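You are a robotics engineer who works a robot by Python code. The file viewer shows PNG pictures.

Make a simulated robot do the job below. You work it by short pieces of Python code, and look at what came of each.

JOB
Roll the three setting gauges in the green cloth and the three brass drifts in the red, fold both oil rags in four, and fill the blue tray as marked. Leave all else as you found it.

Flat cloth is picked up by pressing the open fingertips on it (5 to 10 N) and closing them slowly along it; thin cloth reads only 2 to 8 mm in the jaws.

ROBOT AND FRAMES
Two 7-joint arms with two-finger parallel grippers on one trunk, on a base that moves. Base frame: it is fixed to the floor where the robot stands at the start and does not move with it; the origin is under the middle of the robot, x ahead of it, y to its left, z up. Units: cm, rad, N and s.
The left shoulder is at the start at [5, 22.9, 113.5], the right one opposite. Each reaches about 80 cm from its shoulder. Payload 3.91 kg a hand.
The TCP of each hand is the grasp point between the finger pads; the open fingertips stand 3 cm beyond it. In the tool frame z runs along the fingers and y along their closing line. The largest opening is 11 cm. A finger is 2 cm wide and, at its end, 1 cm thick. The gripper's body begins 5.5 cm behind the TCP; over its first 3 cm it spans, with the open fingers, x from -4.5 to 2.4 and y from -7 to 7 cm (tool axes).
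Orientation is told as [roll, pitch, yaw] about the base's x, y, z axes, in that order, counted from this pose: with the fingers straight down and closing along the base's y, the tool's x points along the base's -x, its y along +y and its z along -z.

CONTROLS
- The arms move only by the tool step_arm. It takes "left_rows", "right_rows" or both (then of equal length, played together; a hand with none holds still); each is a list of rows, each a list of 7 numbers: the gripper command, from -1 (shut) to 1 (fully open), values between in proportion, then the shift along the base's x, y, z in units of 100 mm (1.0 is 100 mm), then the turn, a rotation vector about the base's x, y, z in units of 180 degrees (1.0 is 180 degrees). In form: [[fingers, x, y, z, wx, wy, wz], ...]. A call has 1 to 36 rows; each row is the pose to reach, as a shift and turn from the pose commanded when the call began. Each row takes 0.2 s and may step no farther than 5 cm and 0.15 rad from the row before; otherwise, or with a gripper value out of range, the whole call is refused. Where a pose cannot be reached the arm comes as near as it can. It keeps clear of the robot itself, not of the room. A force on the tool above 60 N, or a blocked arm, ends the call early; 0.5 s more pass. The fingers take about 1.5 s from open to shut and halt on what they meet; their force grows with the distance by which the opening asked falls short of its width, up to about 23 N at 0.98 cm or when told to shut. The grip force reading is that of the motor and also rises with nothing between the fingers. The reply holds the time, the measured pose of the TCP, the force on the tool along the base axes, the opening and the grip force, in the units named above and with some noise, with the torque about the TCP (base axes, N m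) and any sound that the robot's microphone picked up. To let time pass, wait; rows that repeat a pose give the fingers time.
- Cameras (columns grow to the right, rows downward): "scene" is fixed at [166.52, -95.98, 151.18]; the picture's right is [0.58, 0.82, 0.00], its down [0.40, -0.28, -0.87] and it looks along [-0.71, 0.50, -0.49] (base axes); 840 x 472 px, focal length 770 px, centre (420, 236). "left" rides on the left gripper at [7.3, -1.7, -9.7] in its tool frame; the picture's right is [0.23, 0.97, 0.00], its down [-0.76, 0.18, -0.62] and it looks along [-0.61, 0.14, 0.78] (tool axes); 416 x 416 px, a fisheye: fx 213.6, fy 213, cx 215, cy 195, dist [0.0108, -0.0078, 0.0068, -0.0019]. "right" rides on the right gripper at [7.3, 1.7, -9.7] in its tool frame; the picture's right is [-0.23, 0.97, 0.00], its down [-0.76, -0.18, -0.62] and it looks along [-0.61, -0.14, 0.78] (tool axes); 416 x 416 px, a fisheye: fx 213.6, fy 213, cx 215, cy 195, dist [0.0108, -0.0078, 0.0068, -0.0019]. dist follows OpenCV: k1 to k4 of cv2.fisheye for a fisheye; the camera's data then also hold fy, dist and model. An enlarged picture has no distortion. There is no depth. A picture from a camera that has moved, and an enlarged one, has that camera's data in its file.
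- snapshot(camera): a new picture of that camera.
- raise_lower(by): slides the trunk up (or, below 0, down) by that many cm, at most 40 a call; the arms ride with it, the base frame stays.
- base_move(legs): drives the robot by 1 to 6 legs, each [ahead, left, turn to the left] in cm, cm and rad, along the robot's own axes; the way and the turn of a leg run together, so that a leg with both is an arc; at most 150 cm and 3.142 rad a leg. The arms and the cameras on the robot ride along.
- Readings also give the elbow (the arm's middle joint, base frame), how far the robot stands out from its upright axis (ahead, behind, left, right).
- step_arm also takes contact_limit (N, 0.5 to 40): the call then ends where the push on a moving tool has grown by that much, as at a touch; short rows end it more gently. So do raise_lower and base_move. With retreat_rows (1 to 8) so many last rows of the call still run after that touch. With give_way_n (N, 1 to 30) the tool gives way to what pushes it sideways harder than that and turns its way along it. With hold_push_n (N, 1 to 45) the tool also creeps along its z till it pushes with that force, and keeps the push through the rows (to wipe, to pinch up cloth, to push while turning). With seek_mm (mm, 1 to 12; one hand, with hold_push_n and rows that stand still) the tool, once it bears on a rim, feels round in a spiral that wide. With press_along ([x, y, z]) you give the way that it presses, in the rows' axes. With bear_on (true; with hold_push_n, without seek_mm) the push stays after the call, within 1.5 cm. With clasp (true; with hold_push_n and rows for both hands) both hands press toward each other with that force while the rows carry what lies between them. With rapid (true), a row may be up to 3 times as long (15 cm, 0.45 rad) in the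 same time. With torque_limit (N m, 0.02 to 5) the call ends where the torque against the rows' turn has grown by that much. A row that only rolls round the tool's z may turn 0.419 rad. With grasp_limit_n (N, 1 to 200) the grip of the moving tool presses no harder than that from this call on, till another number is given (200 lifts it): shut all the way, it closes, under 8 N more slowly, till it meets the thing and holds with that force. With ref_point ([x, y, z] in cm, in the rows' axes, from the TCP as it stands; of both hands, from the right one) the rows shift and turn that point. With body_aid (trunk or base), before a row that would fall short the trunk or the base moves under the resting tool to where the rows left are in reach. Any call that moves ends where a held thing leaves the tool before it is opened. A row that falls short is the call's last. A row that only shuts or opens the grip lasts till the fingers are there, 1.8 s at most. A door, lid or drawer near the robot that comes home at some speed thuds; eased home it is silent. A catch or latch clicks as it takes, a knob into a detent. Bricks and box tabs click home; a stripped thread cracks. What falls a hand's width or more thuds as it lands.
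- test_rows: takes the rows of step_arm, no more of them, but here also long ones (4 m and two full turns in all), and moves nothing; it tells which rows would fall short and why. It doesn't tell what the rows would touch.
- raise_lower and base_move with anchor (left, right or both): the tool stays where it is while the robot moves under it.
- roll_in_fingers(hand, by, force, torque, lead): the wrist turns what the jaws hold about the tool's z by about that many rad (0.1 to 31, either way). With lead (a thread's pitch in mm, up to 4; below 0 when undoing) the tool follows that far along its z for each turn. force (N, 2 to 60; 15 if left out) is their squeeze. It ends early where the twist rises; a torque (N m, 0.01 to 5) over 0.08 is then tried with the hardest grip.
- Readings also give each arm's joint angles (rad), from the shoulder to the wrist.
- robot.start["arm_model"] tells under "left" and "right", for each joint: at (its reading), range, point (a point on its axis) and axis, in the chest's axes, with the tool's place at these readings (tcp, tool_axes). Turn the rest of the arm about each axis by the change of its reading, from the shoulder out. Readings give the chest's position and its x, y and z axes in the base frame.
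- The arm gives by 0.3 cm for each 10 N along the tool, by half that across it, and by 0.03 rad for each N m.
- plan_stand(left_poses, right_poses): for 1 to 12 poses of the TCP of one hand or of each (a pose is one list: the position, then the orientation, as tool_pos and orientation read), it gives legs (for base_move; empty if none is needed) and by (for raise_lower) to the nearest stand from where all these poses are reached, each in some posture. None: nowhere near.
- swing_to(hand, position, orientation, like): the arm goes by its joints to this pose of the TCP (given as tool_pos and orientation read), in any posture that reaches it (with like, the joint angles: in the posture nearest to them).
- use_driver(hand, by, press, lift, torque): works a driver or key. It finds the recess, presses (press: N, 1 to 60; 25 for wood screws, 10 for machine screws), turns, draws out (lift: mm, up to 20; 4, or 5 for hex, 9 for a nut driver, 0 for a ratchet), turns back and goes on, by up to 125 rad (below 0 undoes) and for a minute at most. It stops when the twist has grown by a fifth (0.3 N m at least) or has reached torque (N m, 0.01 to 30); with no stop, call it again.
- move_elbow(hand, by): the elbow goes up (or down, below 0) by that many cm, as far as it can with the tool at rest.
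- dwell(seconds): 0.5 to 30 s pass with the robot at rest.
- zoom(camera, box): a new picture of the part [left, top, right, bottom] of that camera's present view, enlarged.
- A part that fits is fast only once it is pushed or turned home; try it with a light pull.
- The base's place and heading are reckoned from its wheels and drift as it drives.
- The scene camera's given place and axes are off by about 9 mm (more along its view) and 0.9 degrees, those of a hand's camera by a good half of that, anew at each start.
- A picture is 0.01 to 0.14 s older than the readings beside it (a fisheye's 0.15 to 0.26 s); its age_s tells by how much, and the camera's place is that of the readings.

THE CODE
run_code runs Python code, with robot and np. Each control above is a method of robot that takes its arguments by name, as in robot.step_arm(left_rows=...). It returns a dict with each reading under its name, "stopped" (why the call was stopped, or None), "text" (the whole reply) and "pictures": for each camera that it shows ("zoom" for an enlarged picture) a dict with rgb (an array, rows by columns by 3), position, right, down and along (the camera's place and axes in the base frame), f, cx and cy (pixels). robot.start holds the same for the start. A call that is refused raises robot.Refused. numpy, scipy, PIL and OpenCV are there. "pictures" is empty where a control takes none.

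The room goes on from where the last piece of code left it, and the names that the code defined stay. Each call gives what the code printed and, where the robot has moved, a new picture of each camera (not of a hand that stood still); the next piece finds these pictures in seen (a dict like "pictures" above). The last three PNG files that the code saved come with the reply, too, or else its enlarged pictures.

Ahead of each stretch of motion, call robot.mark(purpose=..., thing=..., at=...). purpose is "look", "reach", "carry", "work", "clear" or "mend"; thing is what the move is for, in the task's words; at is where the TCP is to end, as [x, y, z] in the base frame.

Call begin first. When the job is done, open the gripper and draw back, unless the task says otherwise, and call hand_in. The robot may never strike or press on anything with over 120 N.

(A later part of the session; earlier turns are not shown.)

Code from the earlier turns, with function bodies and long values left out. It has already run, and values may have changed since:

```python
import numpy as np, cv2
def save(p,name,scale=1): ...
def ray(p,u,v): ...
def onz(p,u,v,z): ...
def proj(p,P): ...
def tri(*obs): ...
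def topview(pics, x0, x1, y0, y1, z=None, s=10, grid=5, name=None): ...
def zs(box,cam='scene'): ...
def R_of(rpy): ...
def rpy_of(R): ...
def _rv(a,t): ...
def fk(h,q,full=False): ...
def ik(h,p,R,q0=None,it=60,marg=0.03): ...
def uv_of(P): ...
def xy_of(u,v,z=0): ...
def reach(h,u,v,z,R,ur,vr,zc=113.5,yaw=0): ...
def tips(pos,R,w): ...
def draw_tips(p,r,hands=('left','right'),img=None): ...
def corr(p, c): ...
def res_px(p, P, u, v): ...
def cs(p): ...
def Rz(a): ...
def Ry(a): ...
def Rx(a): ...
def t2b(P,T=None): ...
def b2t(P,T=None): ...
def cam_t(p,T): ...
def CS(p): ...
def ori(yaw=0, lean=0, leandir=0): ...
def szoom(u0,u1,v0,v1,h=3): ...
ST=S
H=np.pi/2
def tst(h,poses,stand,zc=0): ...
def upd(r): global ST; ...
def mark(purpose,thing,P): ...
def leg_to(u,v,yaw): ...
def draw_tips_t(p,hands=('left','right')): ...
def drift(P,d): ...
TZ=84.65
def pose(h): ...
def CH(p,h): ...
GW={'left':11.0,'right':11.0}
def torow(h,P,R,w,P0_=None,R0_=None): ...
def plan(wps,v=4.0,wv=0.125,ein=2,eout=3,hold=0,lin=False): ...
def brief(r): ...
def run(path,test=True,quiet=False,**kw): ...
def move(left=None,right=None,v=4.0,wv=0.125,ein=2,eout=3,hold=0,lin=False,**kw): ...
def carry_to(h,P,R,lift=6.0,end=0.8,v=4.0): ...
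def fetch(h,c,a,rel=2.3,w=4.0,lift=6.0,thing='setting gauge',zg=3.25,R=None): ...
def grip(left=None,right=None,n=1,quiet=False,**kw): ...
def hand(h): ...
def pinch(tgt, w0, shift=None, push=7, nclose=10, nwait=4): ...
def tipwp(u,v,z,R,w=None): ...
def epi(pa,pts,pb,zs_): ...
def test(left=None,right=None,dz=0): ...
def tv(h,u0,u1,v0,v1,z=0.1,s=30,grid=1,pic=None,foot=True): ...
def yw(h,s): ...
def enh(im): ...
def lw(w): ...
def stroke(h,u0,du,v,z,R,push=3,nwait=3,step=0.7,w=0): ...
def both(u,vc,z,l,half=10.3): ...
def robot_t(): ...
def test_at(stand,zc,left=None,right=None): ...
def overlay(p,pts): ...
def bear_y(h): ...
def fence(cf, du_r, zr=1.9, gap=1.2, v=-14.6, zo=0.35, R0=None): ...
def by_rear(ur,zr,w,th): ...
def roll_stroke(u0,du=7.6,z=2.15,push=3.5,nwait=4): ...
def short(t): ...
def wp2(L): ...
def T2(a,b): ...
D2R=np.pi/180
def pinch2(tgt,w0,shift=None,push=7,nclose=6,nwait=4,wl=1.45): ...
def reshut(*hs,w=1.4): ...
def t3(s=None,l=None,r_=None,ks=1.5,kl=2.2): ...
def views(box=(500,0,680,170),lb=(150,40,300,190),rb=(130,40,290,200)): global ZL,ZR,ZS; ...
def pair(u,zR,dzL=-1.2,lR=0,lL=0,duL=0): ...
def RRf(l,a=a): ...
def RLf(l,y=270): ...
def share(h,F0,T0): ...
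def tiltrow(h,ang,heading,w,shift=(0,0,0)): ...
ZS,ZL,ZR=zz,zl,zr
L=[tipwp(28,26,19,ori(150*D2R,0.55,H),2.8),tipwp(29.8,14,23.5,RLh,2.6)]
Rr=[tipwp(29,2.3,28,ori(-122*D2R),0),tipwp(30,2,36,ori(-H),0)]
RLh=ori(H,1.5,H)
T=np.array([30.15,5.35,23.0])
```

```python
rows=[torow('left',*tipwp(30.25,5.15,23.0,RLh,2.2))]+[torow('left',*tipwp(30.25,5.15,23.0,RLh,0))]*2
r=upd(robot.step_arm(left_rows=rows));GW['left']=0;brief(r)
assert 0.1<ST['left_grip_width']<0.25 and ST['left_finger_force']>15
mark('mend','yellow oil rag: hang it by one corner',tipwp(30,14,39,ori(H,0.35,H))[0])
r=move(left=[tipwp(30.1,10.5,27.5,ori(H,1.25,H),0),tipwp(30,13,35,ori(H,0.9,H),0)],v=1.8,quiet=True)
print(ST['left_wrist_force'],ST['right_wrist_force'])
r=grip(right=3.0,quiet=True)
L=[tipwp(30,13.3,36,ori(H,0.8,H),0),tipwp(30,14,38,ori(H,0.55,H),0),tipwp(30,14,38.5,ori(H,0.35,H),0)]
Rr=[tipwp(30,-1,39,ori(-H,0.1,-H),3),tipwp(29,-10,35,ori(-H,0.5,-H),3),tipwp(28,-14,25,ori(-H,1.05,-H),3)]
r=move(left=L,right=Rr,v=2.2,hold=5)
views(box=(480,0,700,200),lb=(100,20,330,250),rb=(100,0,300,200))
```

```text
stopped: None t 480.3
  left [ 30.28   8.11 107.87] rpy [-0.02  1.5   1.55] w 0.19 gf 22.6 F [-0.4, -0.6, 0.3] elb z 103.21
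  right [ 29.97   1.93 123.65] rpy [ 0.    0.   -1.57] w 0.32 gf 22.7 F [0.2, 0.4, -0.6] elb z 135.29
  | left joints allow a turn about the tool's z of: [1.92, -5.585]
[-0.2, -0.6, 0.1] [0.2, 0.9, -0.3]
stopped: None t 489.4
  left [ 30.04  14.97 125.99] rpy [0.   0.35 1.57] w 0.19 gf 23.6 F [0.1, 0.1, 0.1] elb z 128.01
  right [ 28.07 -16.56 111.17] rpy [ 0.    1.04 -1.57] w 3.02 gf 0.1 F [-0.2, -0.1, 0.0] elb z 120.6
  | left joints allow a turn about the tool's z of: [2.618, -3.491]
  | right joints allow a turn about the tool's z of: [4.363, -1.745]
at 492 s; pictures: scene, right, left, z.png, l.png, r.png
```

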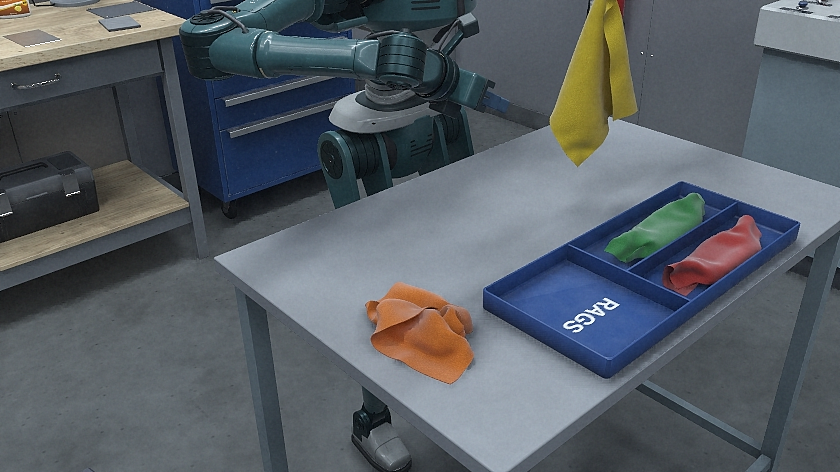

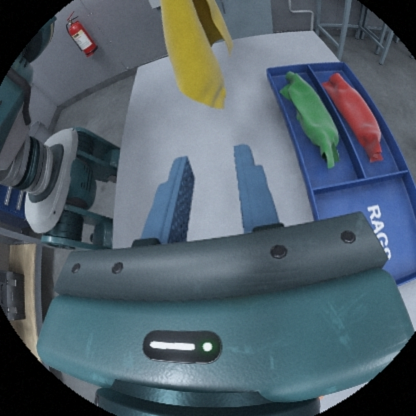

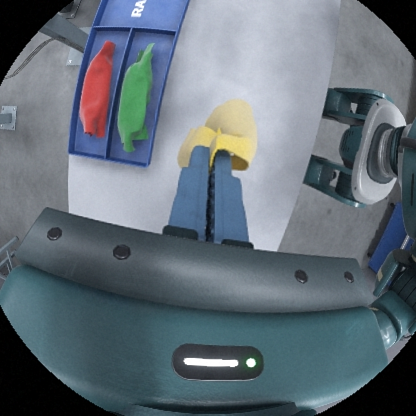

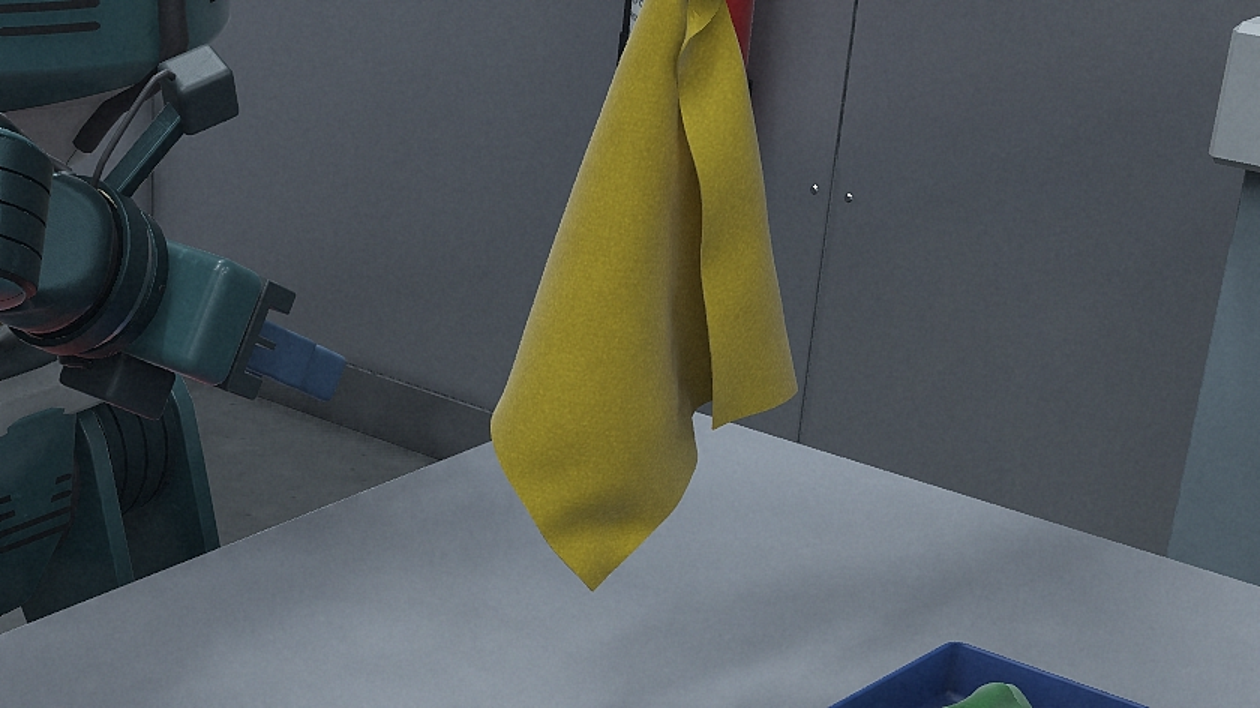

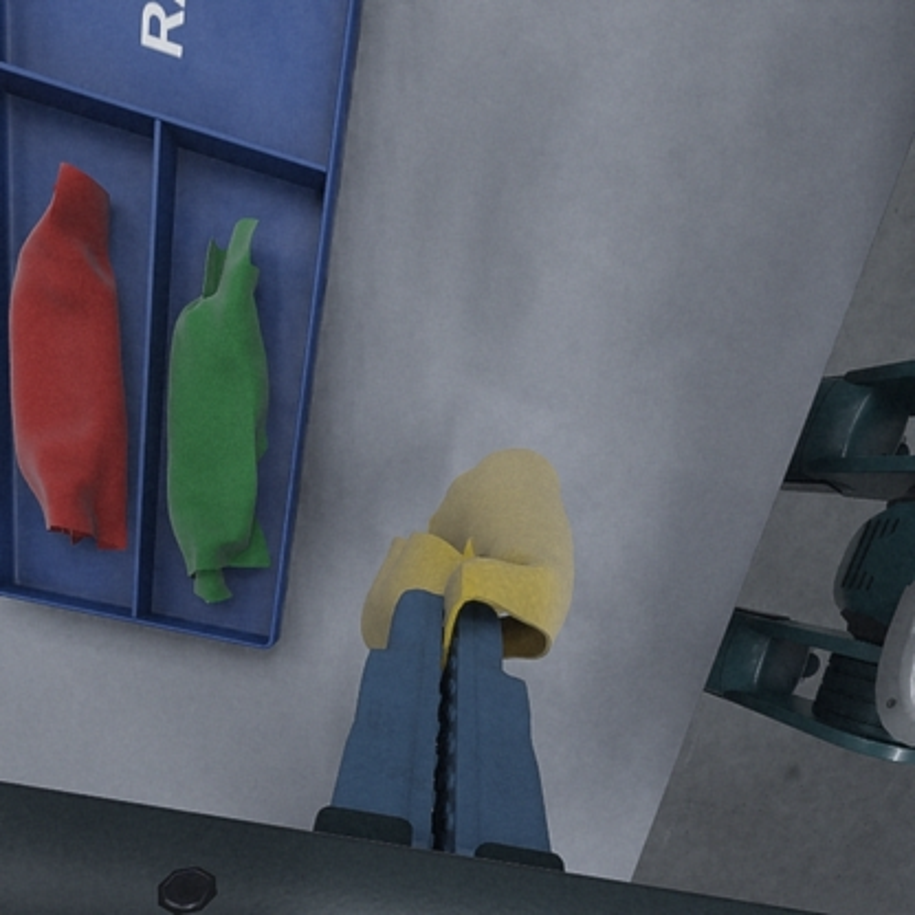

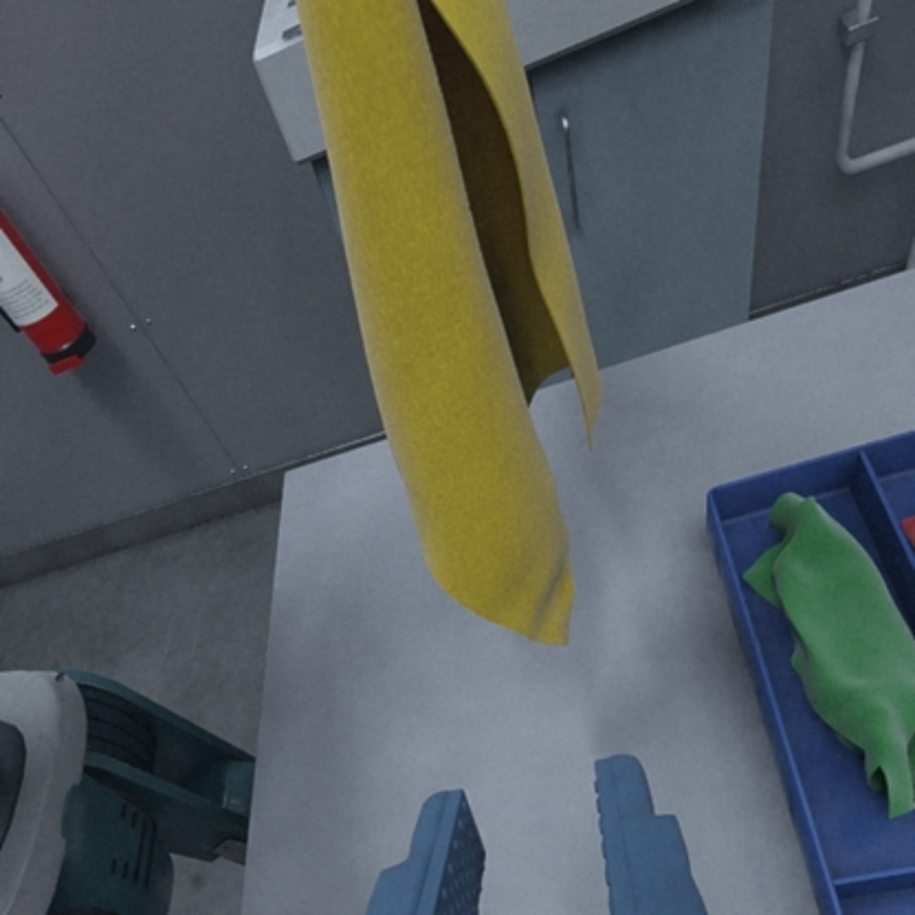

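```python
C1=t3((714,429),None,(590,449));print('corner',C1)
print('bottom',t3((592,591),None,(567,645)))
print('flap far',t3((796,392),None,(600,385)))
print('body bulge',t3((696,458),None,(565,520)))
print('edge pt',t3((700,230),None,(531,260)))
print(proj(ZL,C1[0]+[0,0,TZ])*2.2)
P,R=pose('left');print(np.linalg.norm(P+3*R[:,2]-[0,0,TZ]-C1[0]))
zl=CH(zs([165,85,275,195],'left'),'left');save(zl['rgb'],'l.png',2.2)
z2=CS(zs([570,0,660,60]));save(z2['rgb'],'z.png',1.5)
```

```text
corner (array([32.05, 13.59, 15.74]), [0.17, 0.17])
bottom (array([28.82,  8.86,  7.17]), [0.26, 0.26])
flap far (array([33.36, 18.31, 16.46]), [0.56, 0.56])
body bulge (array([30.32, 13.96, 12.86]), [1.04, 1.04])
edge pt (array([30.5 , 12.51, 25.15]), [0.91, 0.91])
[394.17 549.58]
22.870915732477325
at 492 s; pictures: l.png, z.png
```

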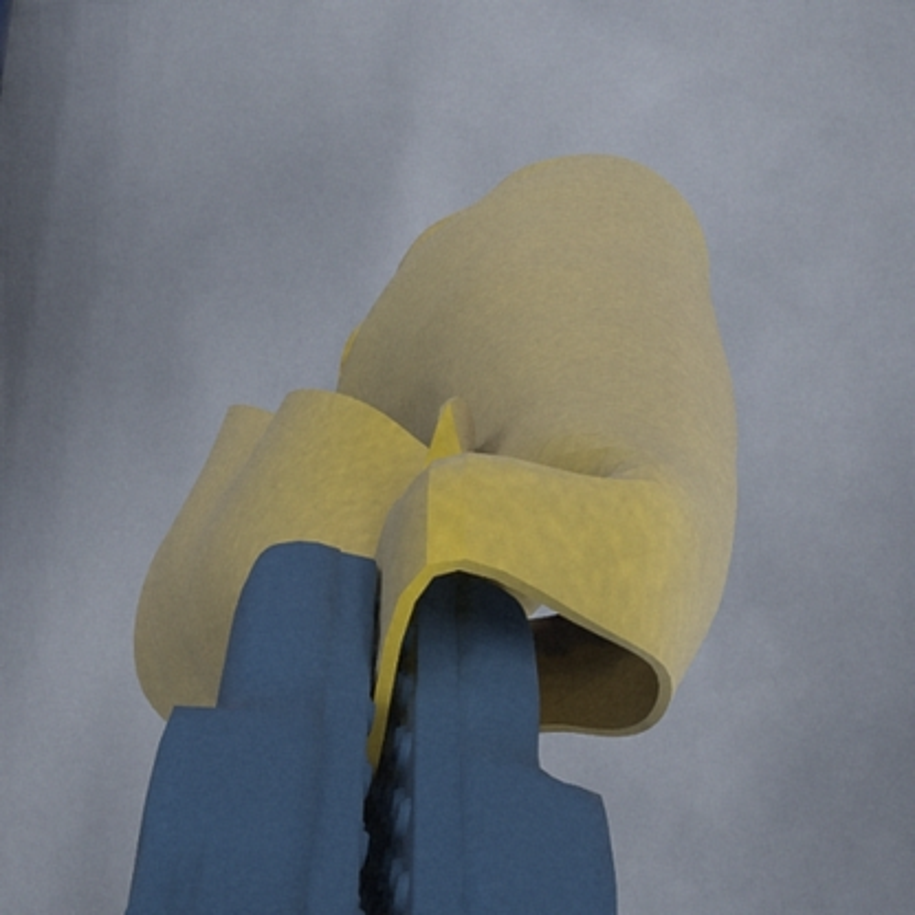

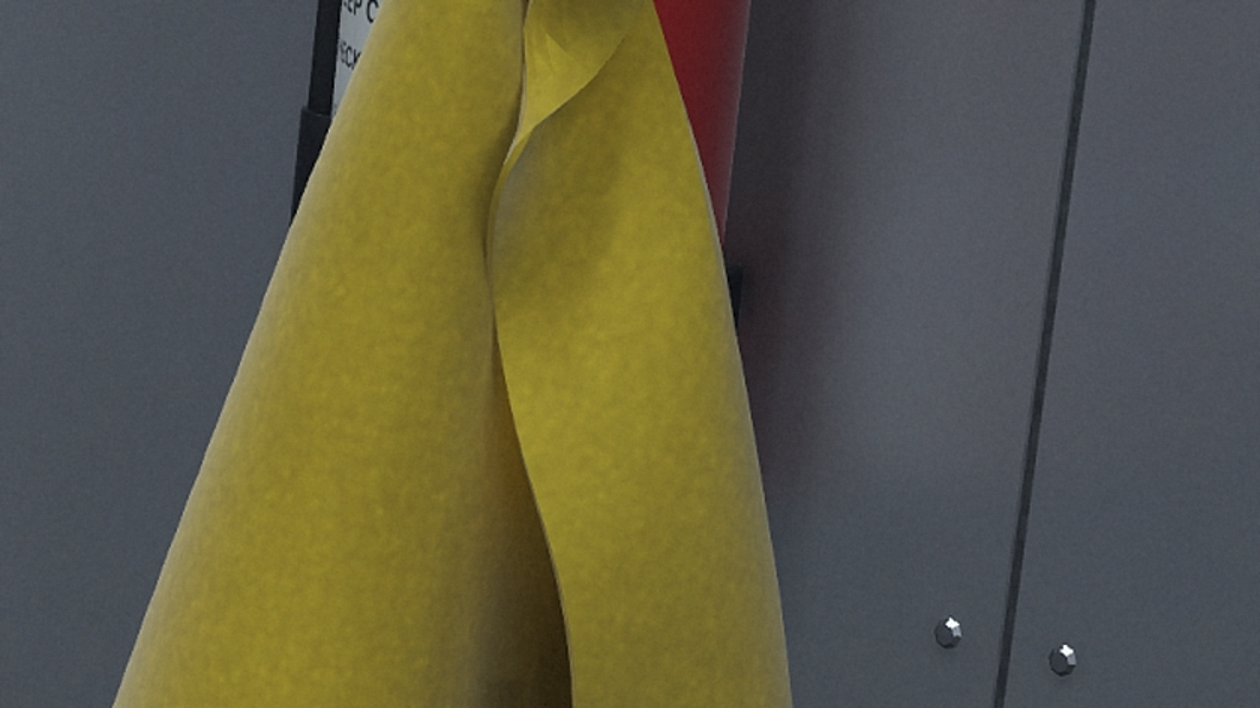

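```python
print('nose',t3((492,420),None,(470,590)))
hd=0.12
RR=ori(-H+hd,1.25,-H+hd);f=RR[:,2];print(f)
C=np.array([32.05,13.6,15.75]);T=C+0.7*RR[:,0]+1.8*f+[0.1,-0.3,-0.2]
mark('reach','second corner of the yellow oil rag',tipwp(*T,RR)[0])
r=move(right=[tipwp(*(T-11*f+[0.5,0,0]),RR,2.2),tipwp(*(T-4*f+[0.3,0,0]),RR,1.8)],v=[2.5,1.6],hold=1)
views(box=(540,60,660,150),lb=(130,60,290,220),rb=(150,70,280,200))
```

```text
nose (array([24.87,  4.57, 16.59]), [0.29, 0.29])
[-0.11  0.94 -0.32]
stopped: None t 495.0
  left [ 30.04  14.98 125.99] rpy [0.   0.35 1.57] w 0.19 gf 23.2 F [0.1, 0.0, 0.3] elb z 128.1
  right [ 32.91   8.64 102.48] rpy [ 0.01  1.25 -1.44] w 1.81 gf 0.1 F [0.2, 0.0, 0.0] elb z 111.9
  | right joints allow a turn about the tool's z of: [5.411, -1.745]
at 495 s; pictures: scene, right, z.png, l.png, r.png
```

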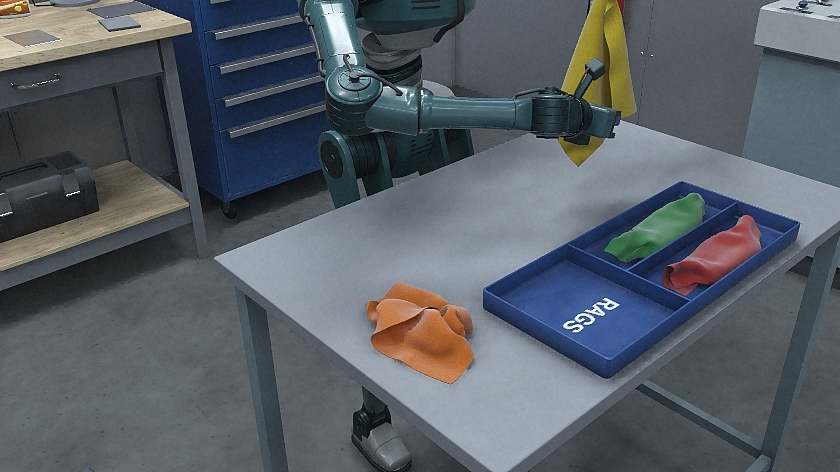

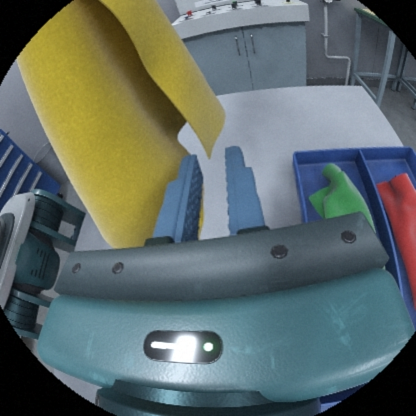

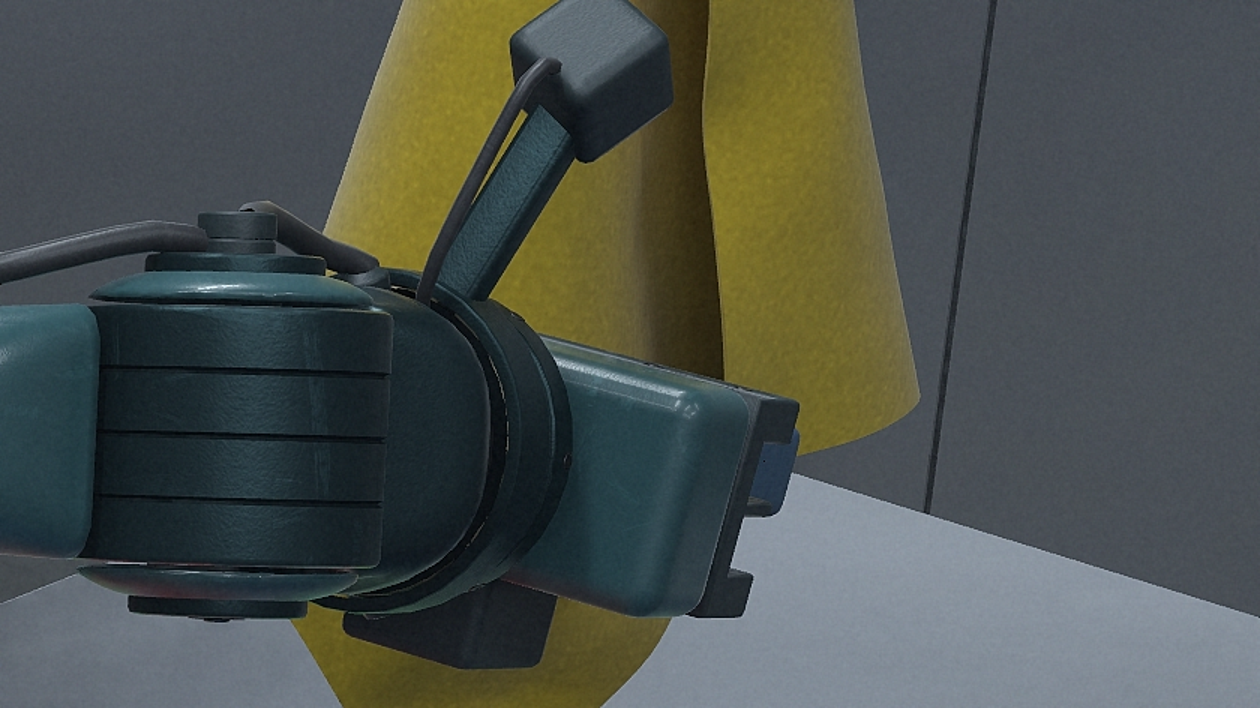

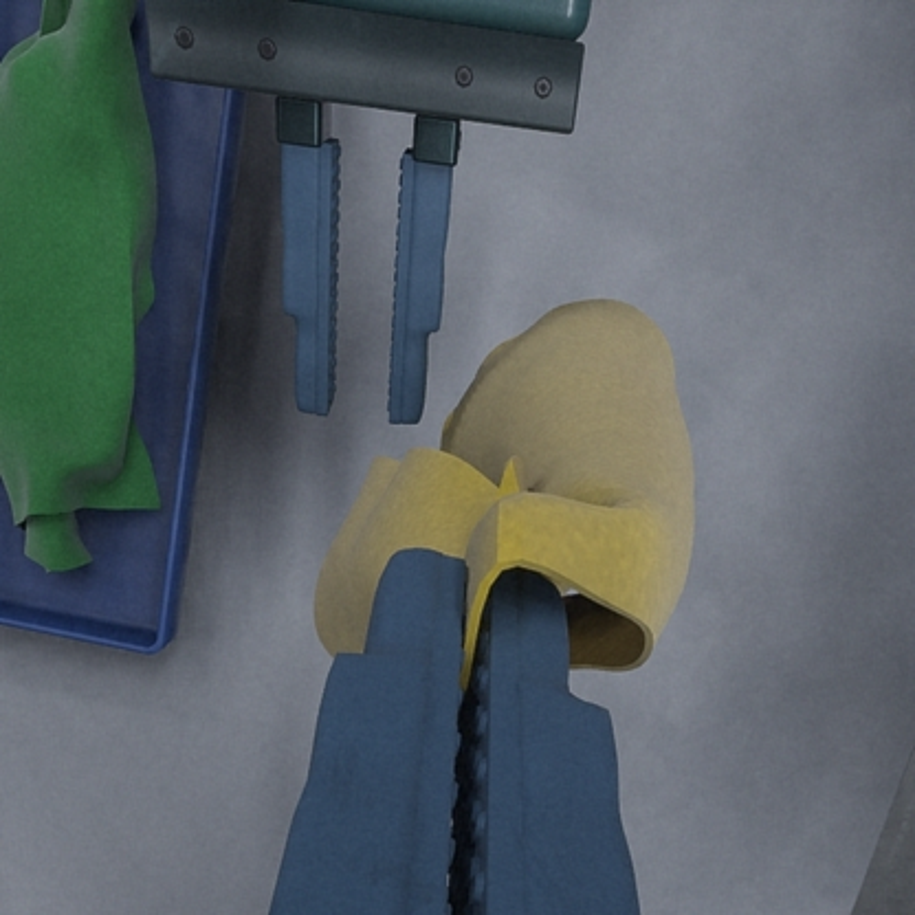

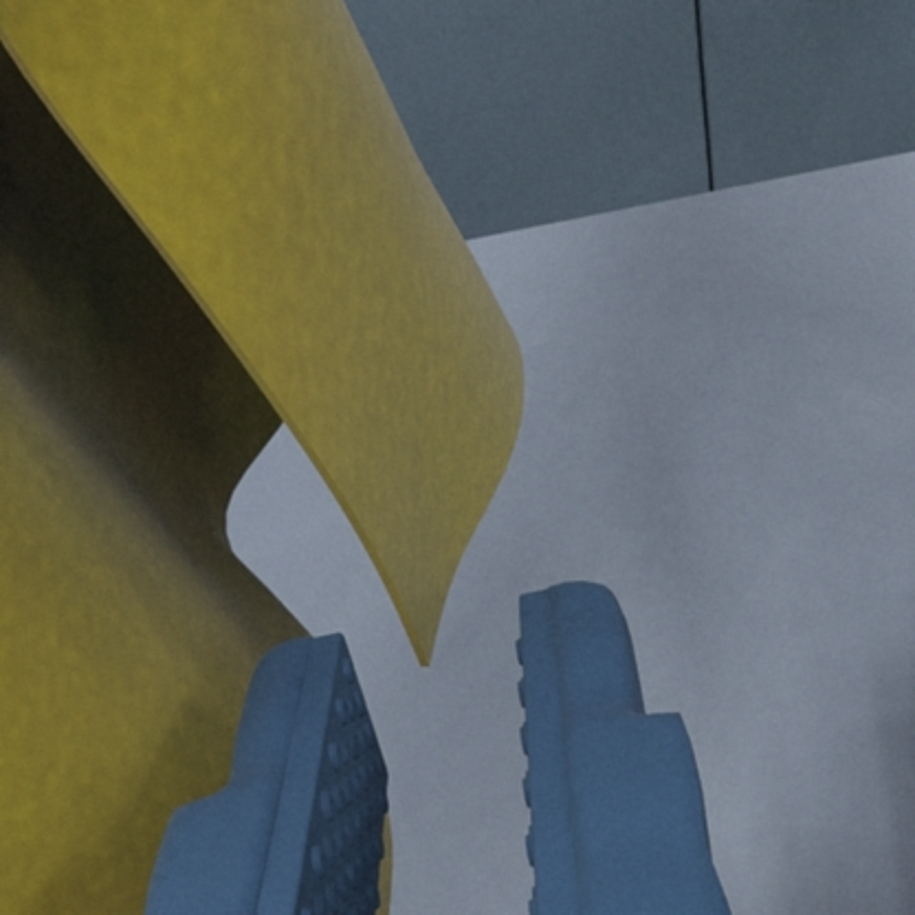

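```python
def intool(h,X):
    P,R=pose(h);return R.T@(X+[0,0,TZ]-P)-[0,0,3]
X=t3(None,(378,458),(426,664));print(X,intool('right',X[0]))
o,d=ray(ZR,426/2.2,664/2.2)
for v_ in (13.0,13.5,14): 
    Y=o+d*(v_-o[1])/d[1]-[0,0,TZ];print(Y,intool('right',Y))
save(draw_tips_t(ZL,('right',)),'l.png',2.2)
```

```text
(array([32.07, 12.87, 16.02]), [0.11, 0.11]) [-0.38 -0.34  1.64]
[31.9  13.   15.83] [-0.51 -0.49  1.84]
[31.74 13.5  15.3 ] [-0.86 -0.59  2.5 ]
[31.58 14.   14.77] [-1.21 -0.7   3.16]
at 495 s; pictures: l.png
```

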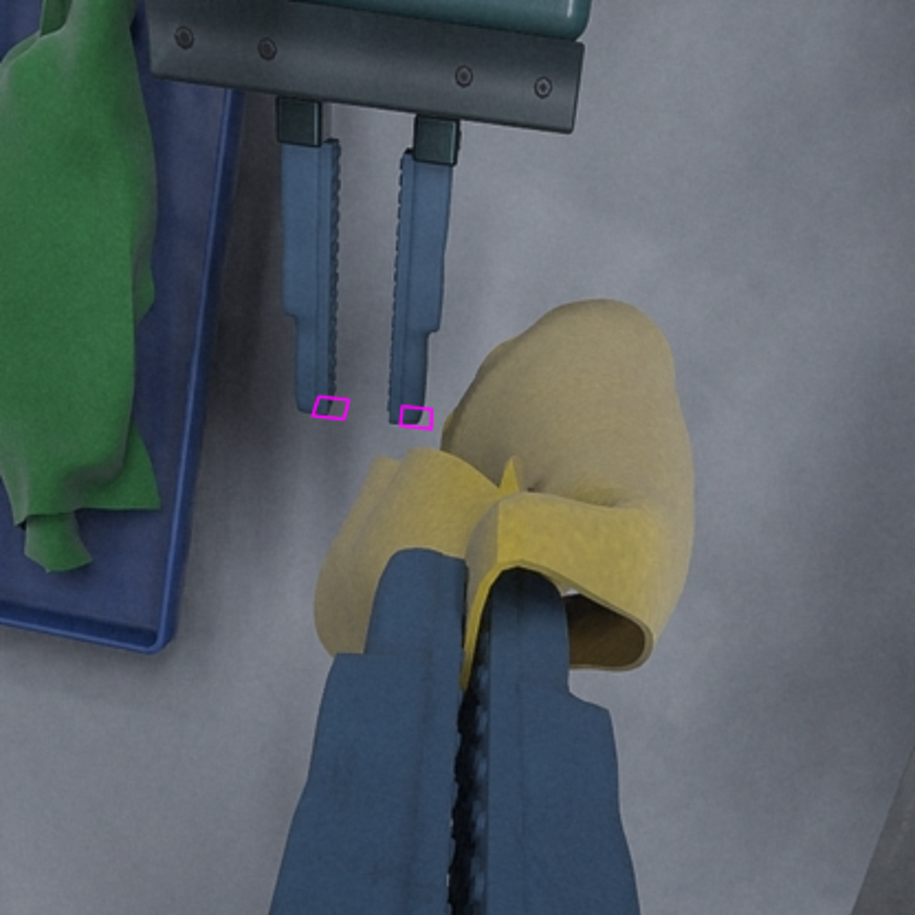

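```python
P,R=pose('right');P1=P+R@np.array([0.45,0.0,3.7])
r=move(right=[(P1,RR,1.8)],v=1.0,quiet=True)
zr=CH(zs([150,70,280,210],'right'),'right');save(zr['rgb'],'r0.png',2)
r=grip(right=0,n=2)
views(box=(540,60,660,150),lb=(130,60,290,220),rb=(150,70,280,210))
```

```text
stopped: None t 498.0
  left [ 30.04  14.98 125.99] rpy [0.   0.35 1.57] w 0.19 gf 23.2 F [0.0, -0.1, 0.4] elb z 128.1
  right [ 32.54  12.22 101.79] rpy [-0.01  1.25 -1.46] w 0.19 gf 23.3 F [0.5, 0.0, -0.2] elb z 111.41
  | right joints allow a turn about the tool's z of: [5.411, -1.745]
at 498 s; pictures: scene, right, z.png, l.png, r.png
```

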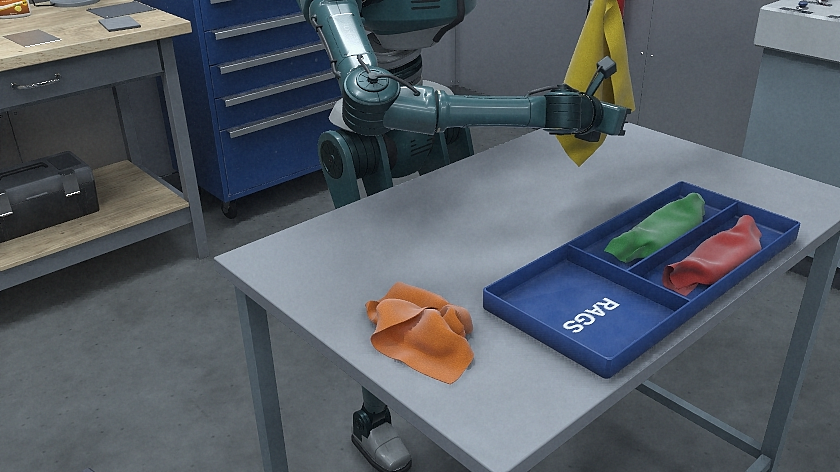

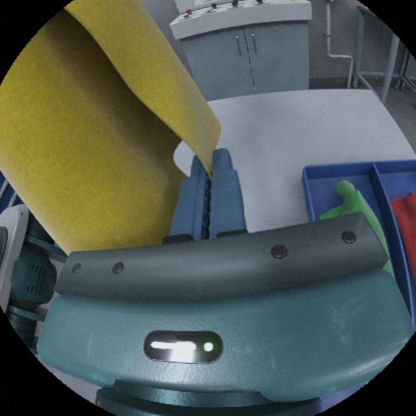

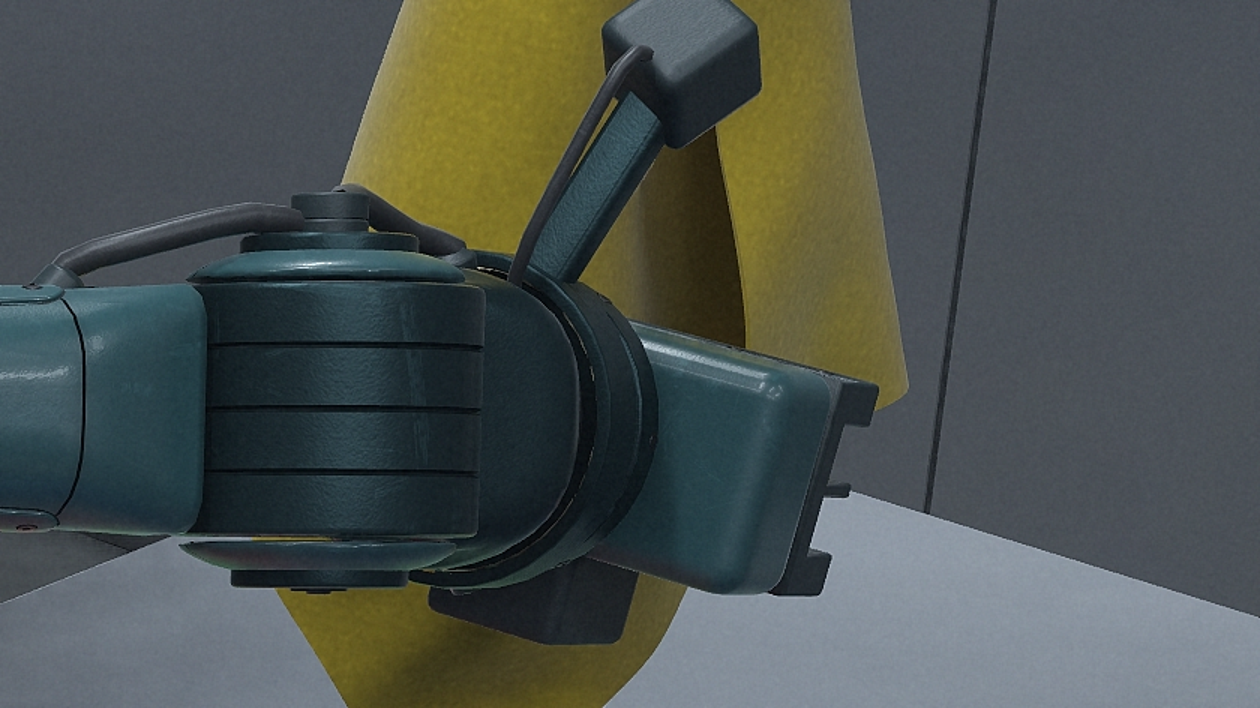

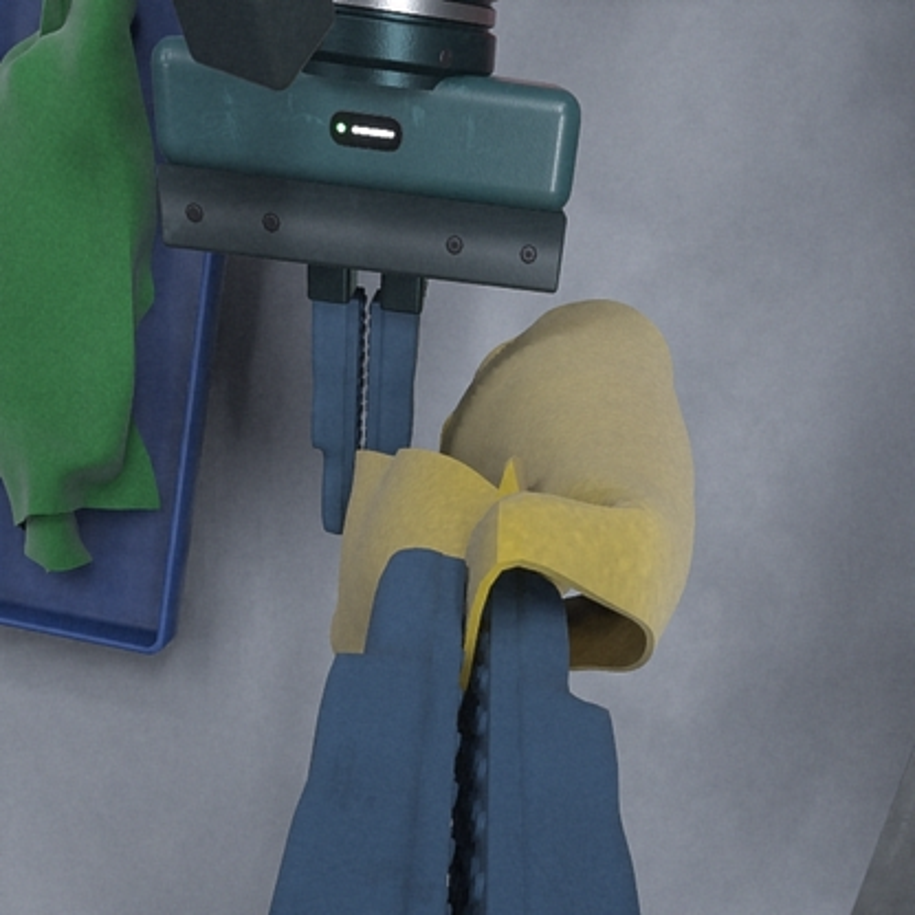

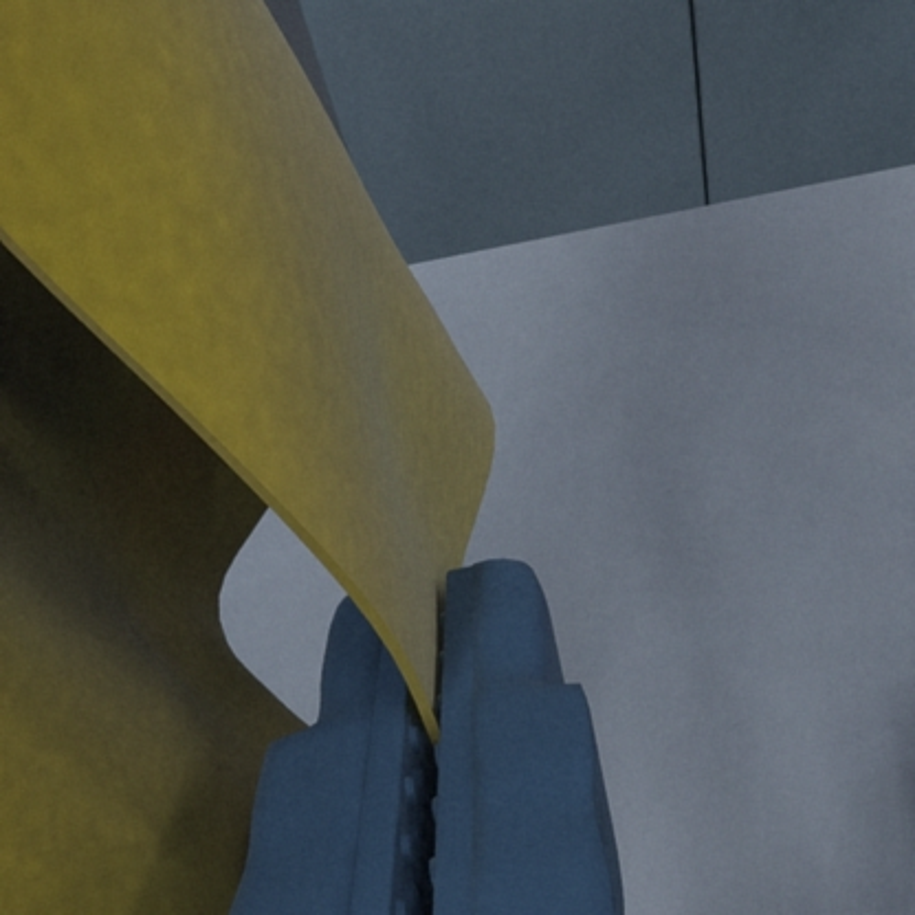

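```python
mark('work','yellow oil rag: spread it',tipwp(30,-5.3,28,ori(-H))[0])
L=[tipwp(30,15,37,ori(55*D2R,0.45,H),0),tipwp(30,16.5,33.5,ori(15*D2R,0.6,H),0),tipwp(30,17,29.3,ori(-20*D2R,0.7,H),0)]
Rr=[tipwp(31.8,4.1,18.3,ori(-H+0.08,0.85,-H),0),tipwp(31,-2.7,23.3,ori(-H,0.38,-H),0),tipwp(30,-5.4,28.0,ori(-H),0)]
t=test(L,Rr);print(short(t))
r=move(left=L,right=Rr,v=1.8,wv=0.1,hold=3)
views(box=(470,0,690,220),lb=(100,20,330,250),rb=(100,0,330,230))
```

```text
OK
stopped: None t 503.3
  left [ 30.06  18.84 116.25] rpy [-0.67 -0.22 -0.27] w 0.19 gf 22.7 F [0.6, -0.6, 0.2] elb z 116.7
  right [ 30.01  -5.41 115.64] rpy [ 0.    0.   -1.57] w 0.19 gf 23.5 F [-0.1, 1.2, -0.9] elb z 135.33
  | left joints allow a turn about the tool's z of: [0.524, -5.585]
  | right joints allow a turn about the tool's z of: [3.84, -2.618]
at 504 s; pictures: scene, right, left, z.png, l.png, r.png
```

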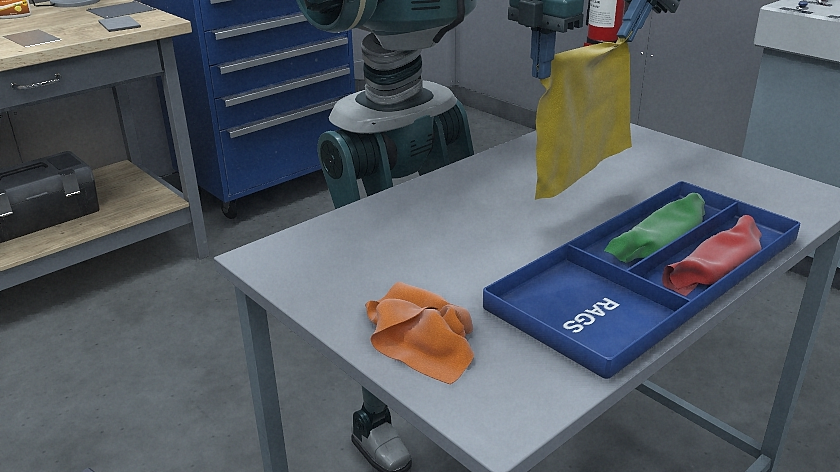

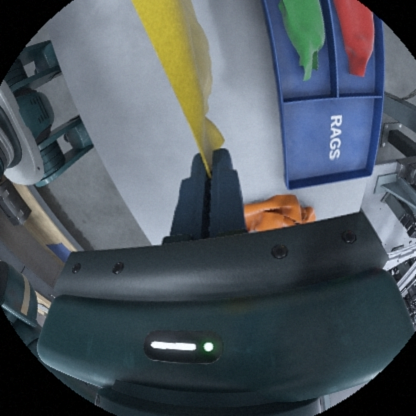

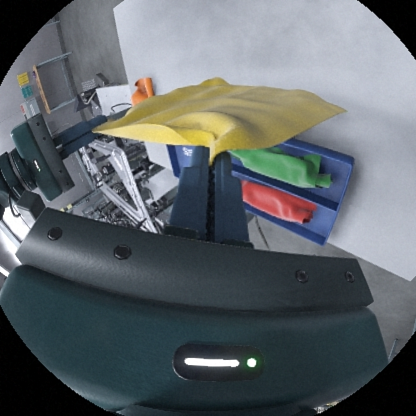

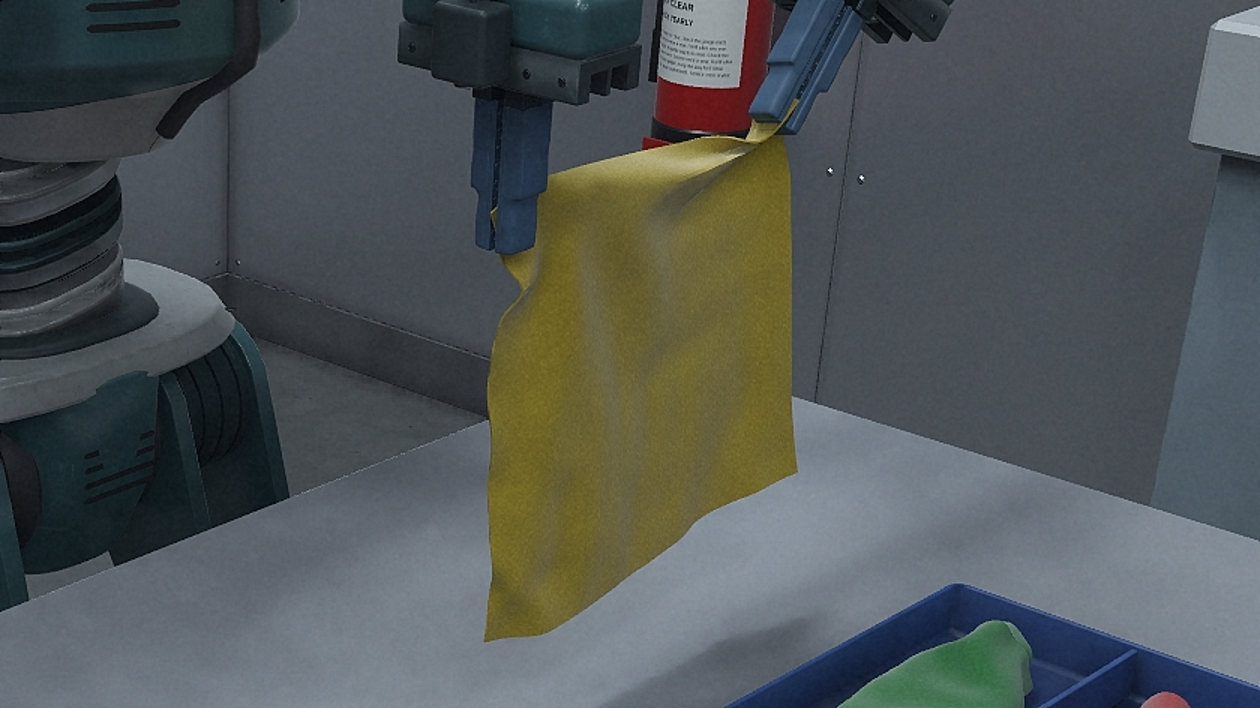

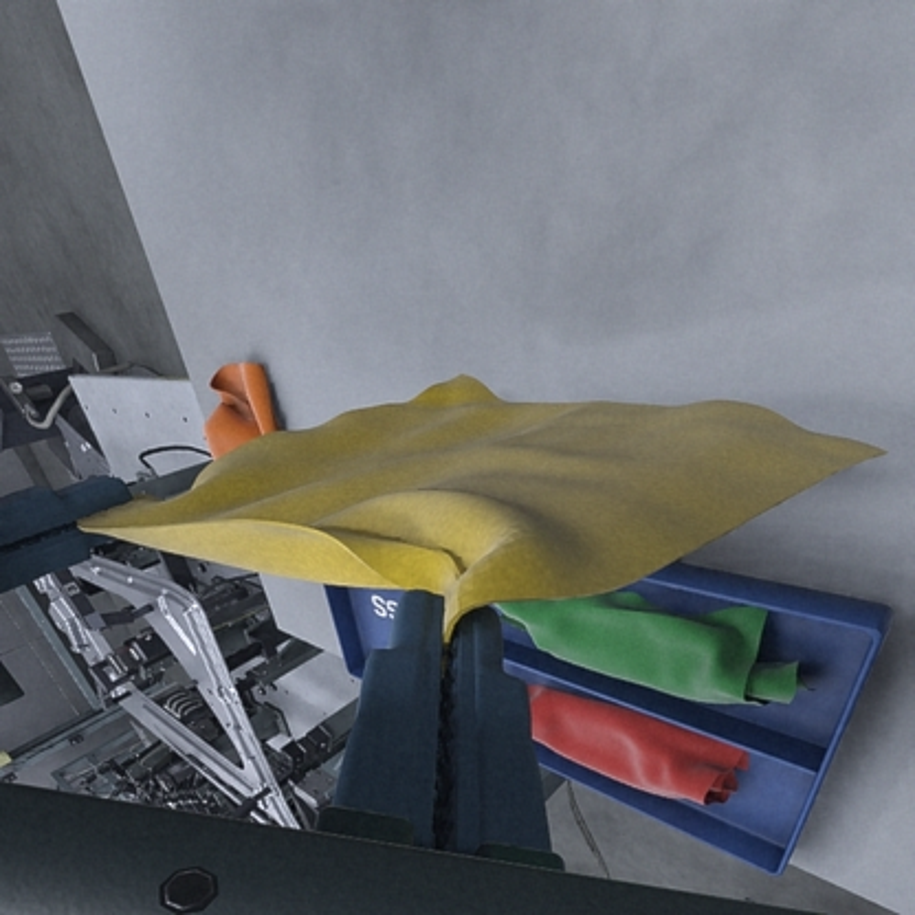

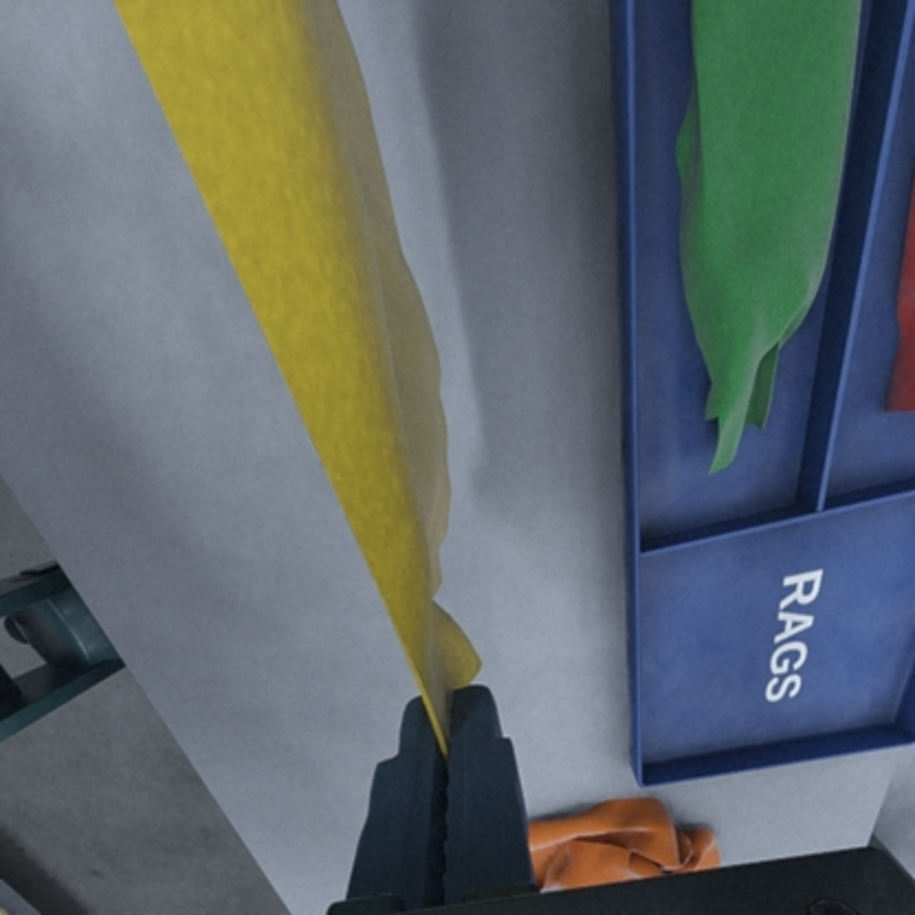

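```python
print(t3((486,641),(462,376)),t3((797,471),(887,453)))
print('top corner right',t3((492,213),None,(445,755)))
for h in ('left','right'):
    P,R=pose(h);print(h,P+3*R[:,2]-[0,0,TZ])
```

```text
(array([28.77, -2.94,  4.84]), [0.08, 0.08]) (array([30.89, 22.3 ,  8.12]), [0.13, 0.13])
top corner right (array([29.66, -5.49, 29.51]), [0.09, 0.09])
left [30.05 16.92 29.3 ]
right [30.01 -5.4  27.99]
at 504 s; pictures: none, as the robot has not moved
```

```python
vR,vL=-6.0,16.3
def pair(u,zR,dz=-1.6,lR=0,yL=-15,lL=0.7,duL=0): return tipwp(u+duL,vL,zR+dz,ori(yL*D2R,lL,H),0),tipwp(u,vR,zR,ori(-H,lR),0)
S=[pair(32,25.2),pair(29.5,22.9,lR=-0.05),pair(26,21.1,lR=-0.12),pair(20.5,15.7,lR=-0.12,yL=-10),pair(15,10.2,lR=0,yL=-5)]
L=[s[0] for s in S];Rr=[s[1] for s in S]
F=[pair(22,7,-0.5,0.4,0),pair(28.7,1.6,0,0.6,0,0.75,1)]
print(short(test(L+[s[0] for s in F],Rr+[s[1] for s in F])))
mark('work','yellow oil rag: lay it and fold it in half',Rr[-1][0])
r=move(left=L,right=Rr,v=[1.5,1.0,1.0,1.3,1.3],hold=1)
zz=szoom(10,36,-12,22,12);save(zz['rgb'],'z.png',1.5)
a=tv('left',8,38,-12,26,z=0.2,s=18,grid=2);b=tv('right',8,38,-12,26,z=0.2,s=18,grid=2)
save(np.hstack([a,b]),'t.png')
```

```text
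OK
stopped: None t 509.5
  left [14.91 18.18 95.54] rpy [-0.7  -0.06 -0.07] w 0.22 gf 23.1 F [0.1, -3.3, 1.4] elb z 112.59
  right [14.95 -5.95 97.81] rpy [ 0.   -0.   -1.57] w 0.19 gf 22.8 F [0.1, 3.5, -1.4] elb z 128.69
  | left joints allow a turn about the tool's z of: [0.698, -5.411]
  | right joints allow a turn about the tool's z of: [2.967, -3.142]
at 510 s; pictures: scene, right, left, z.png, t.png
```

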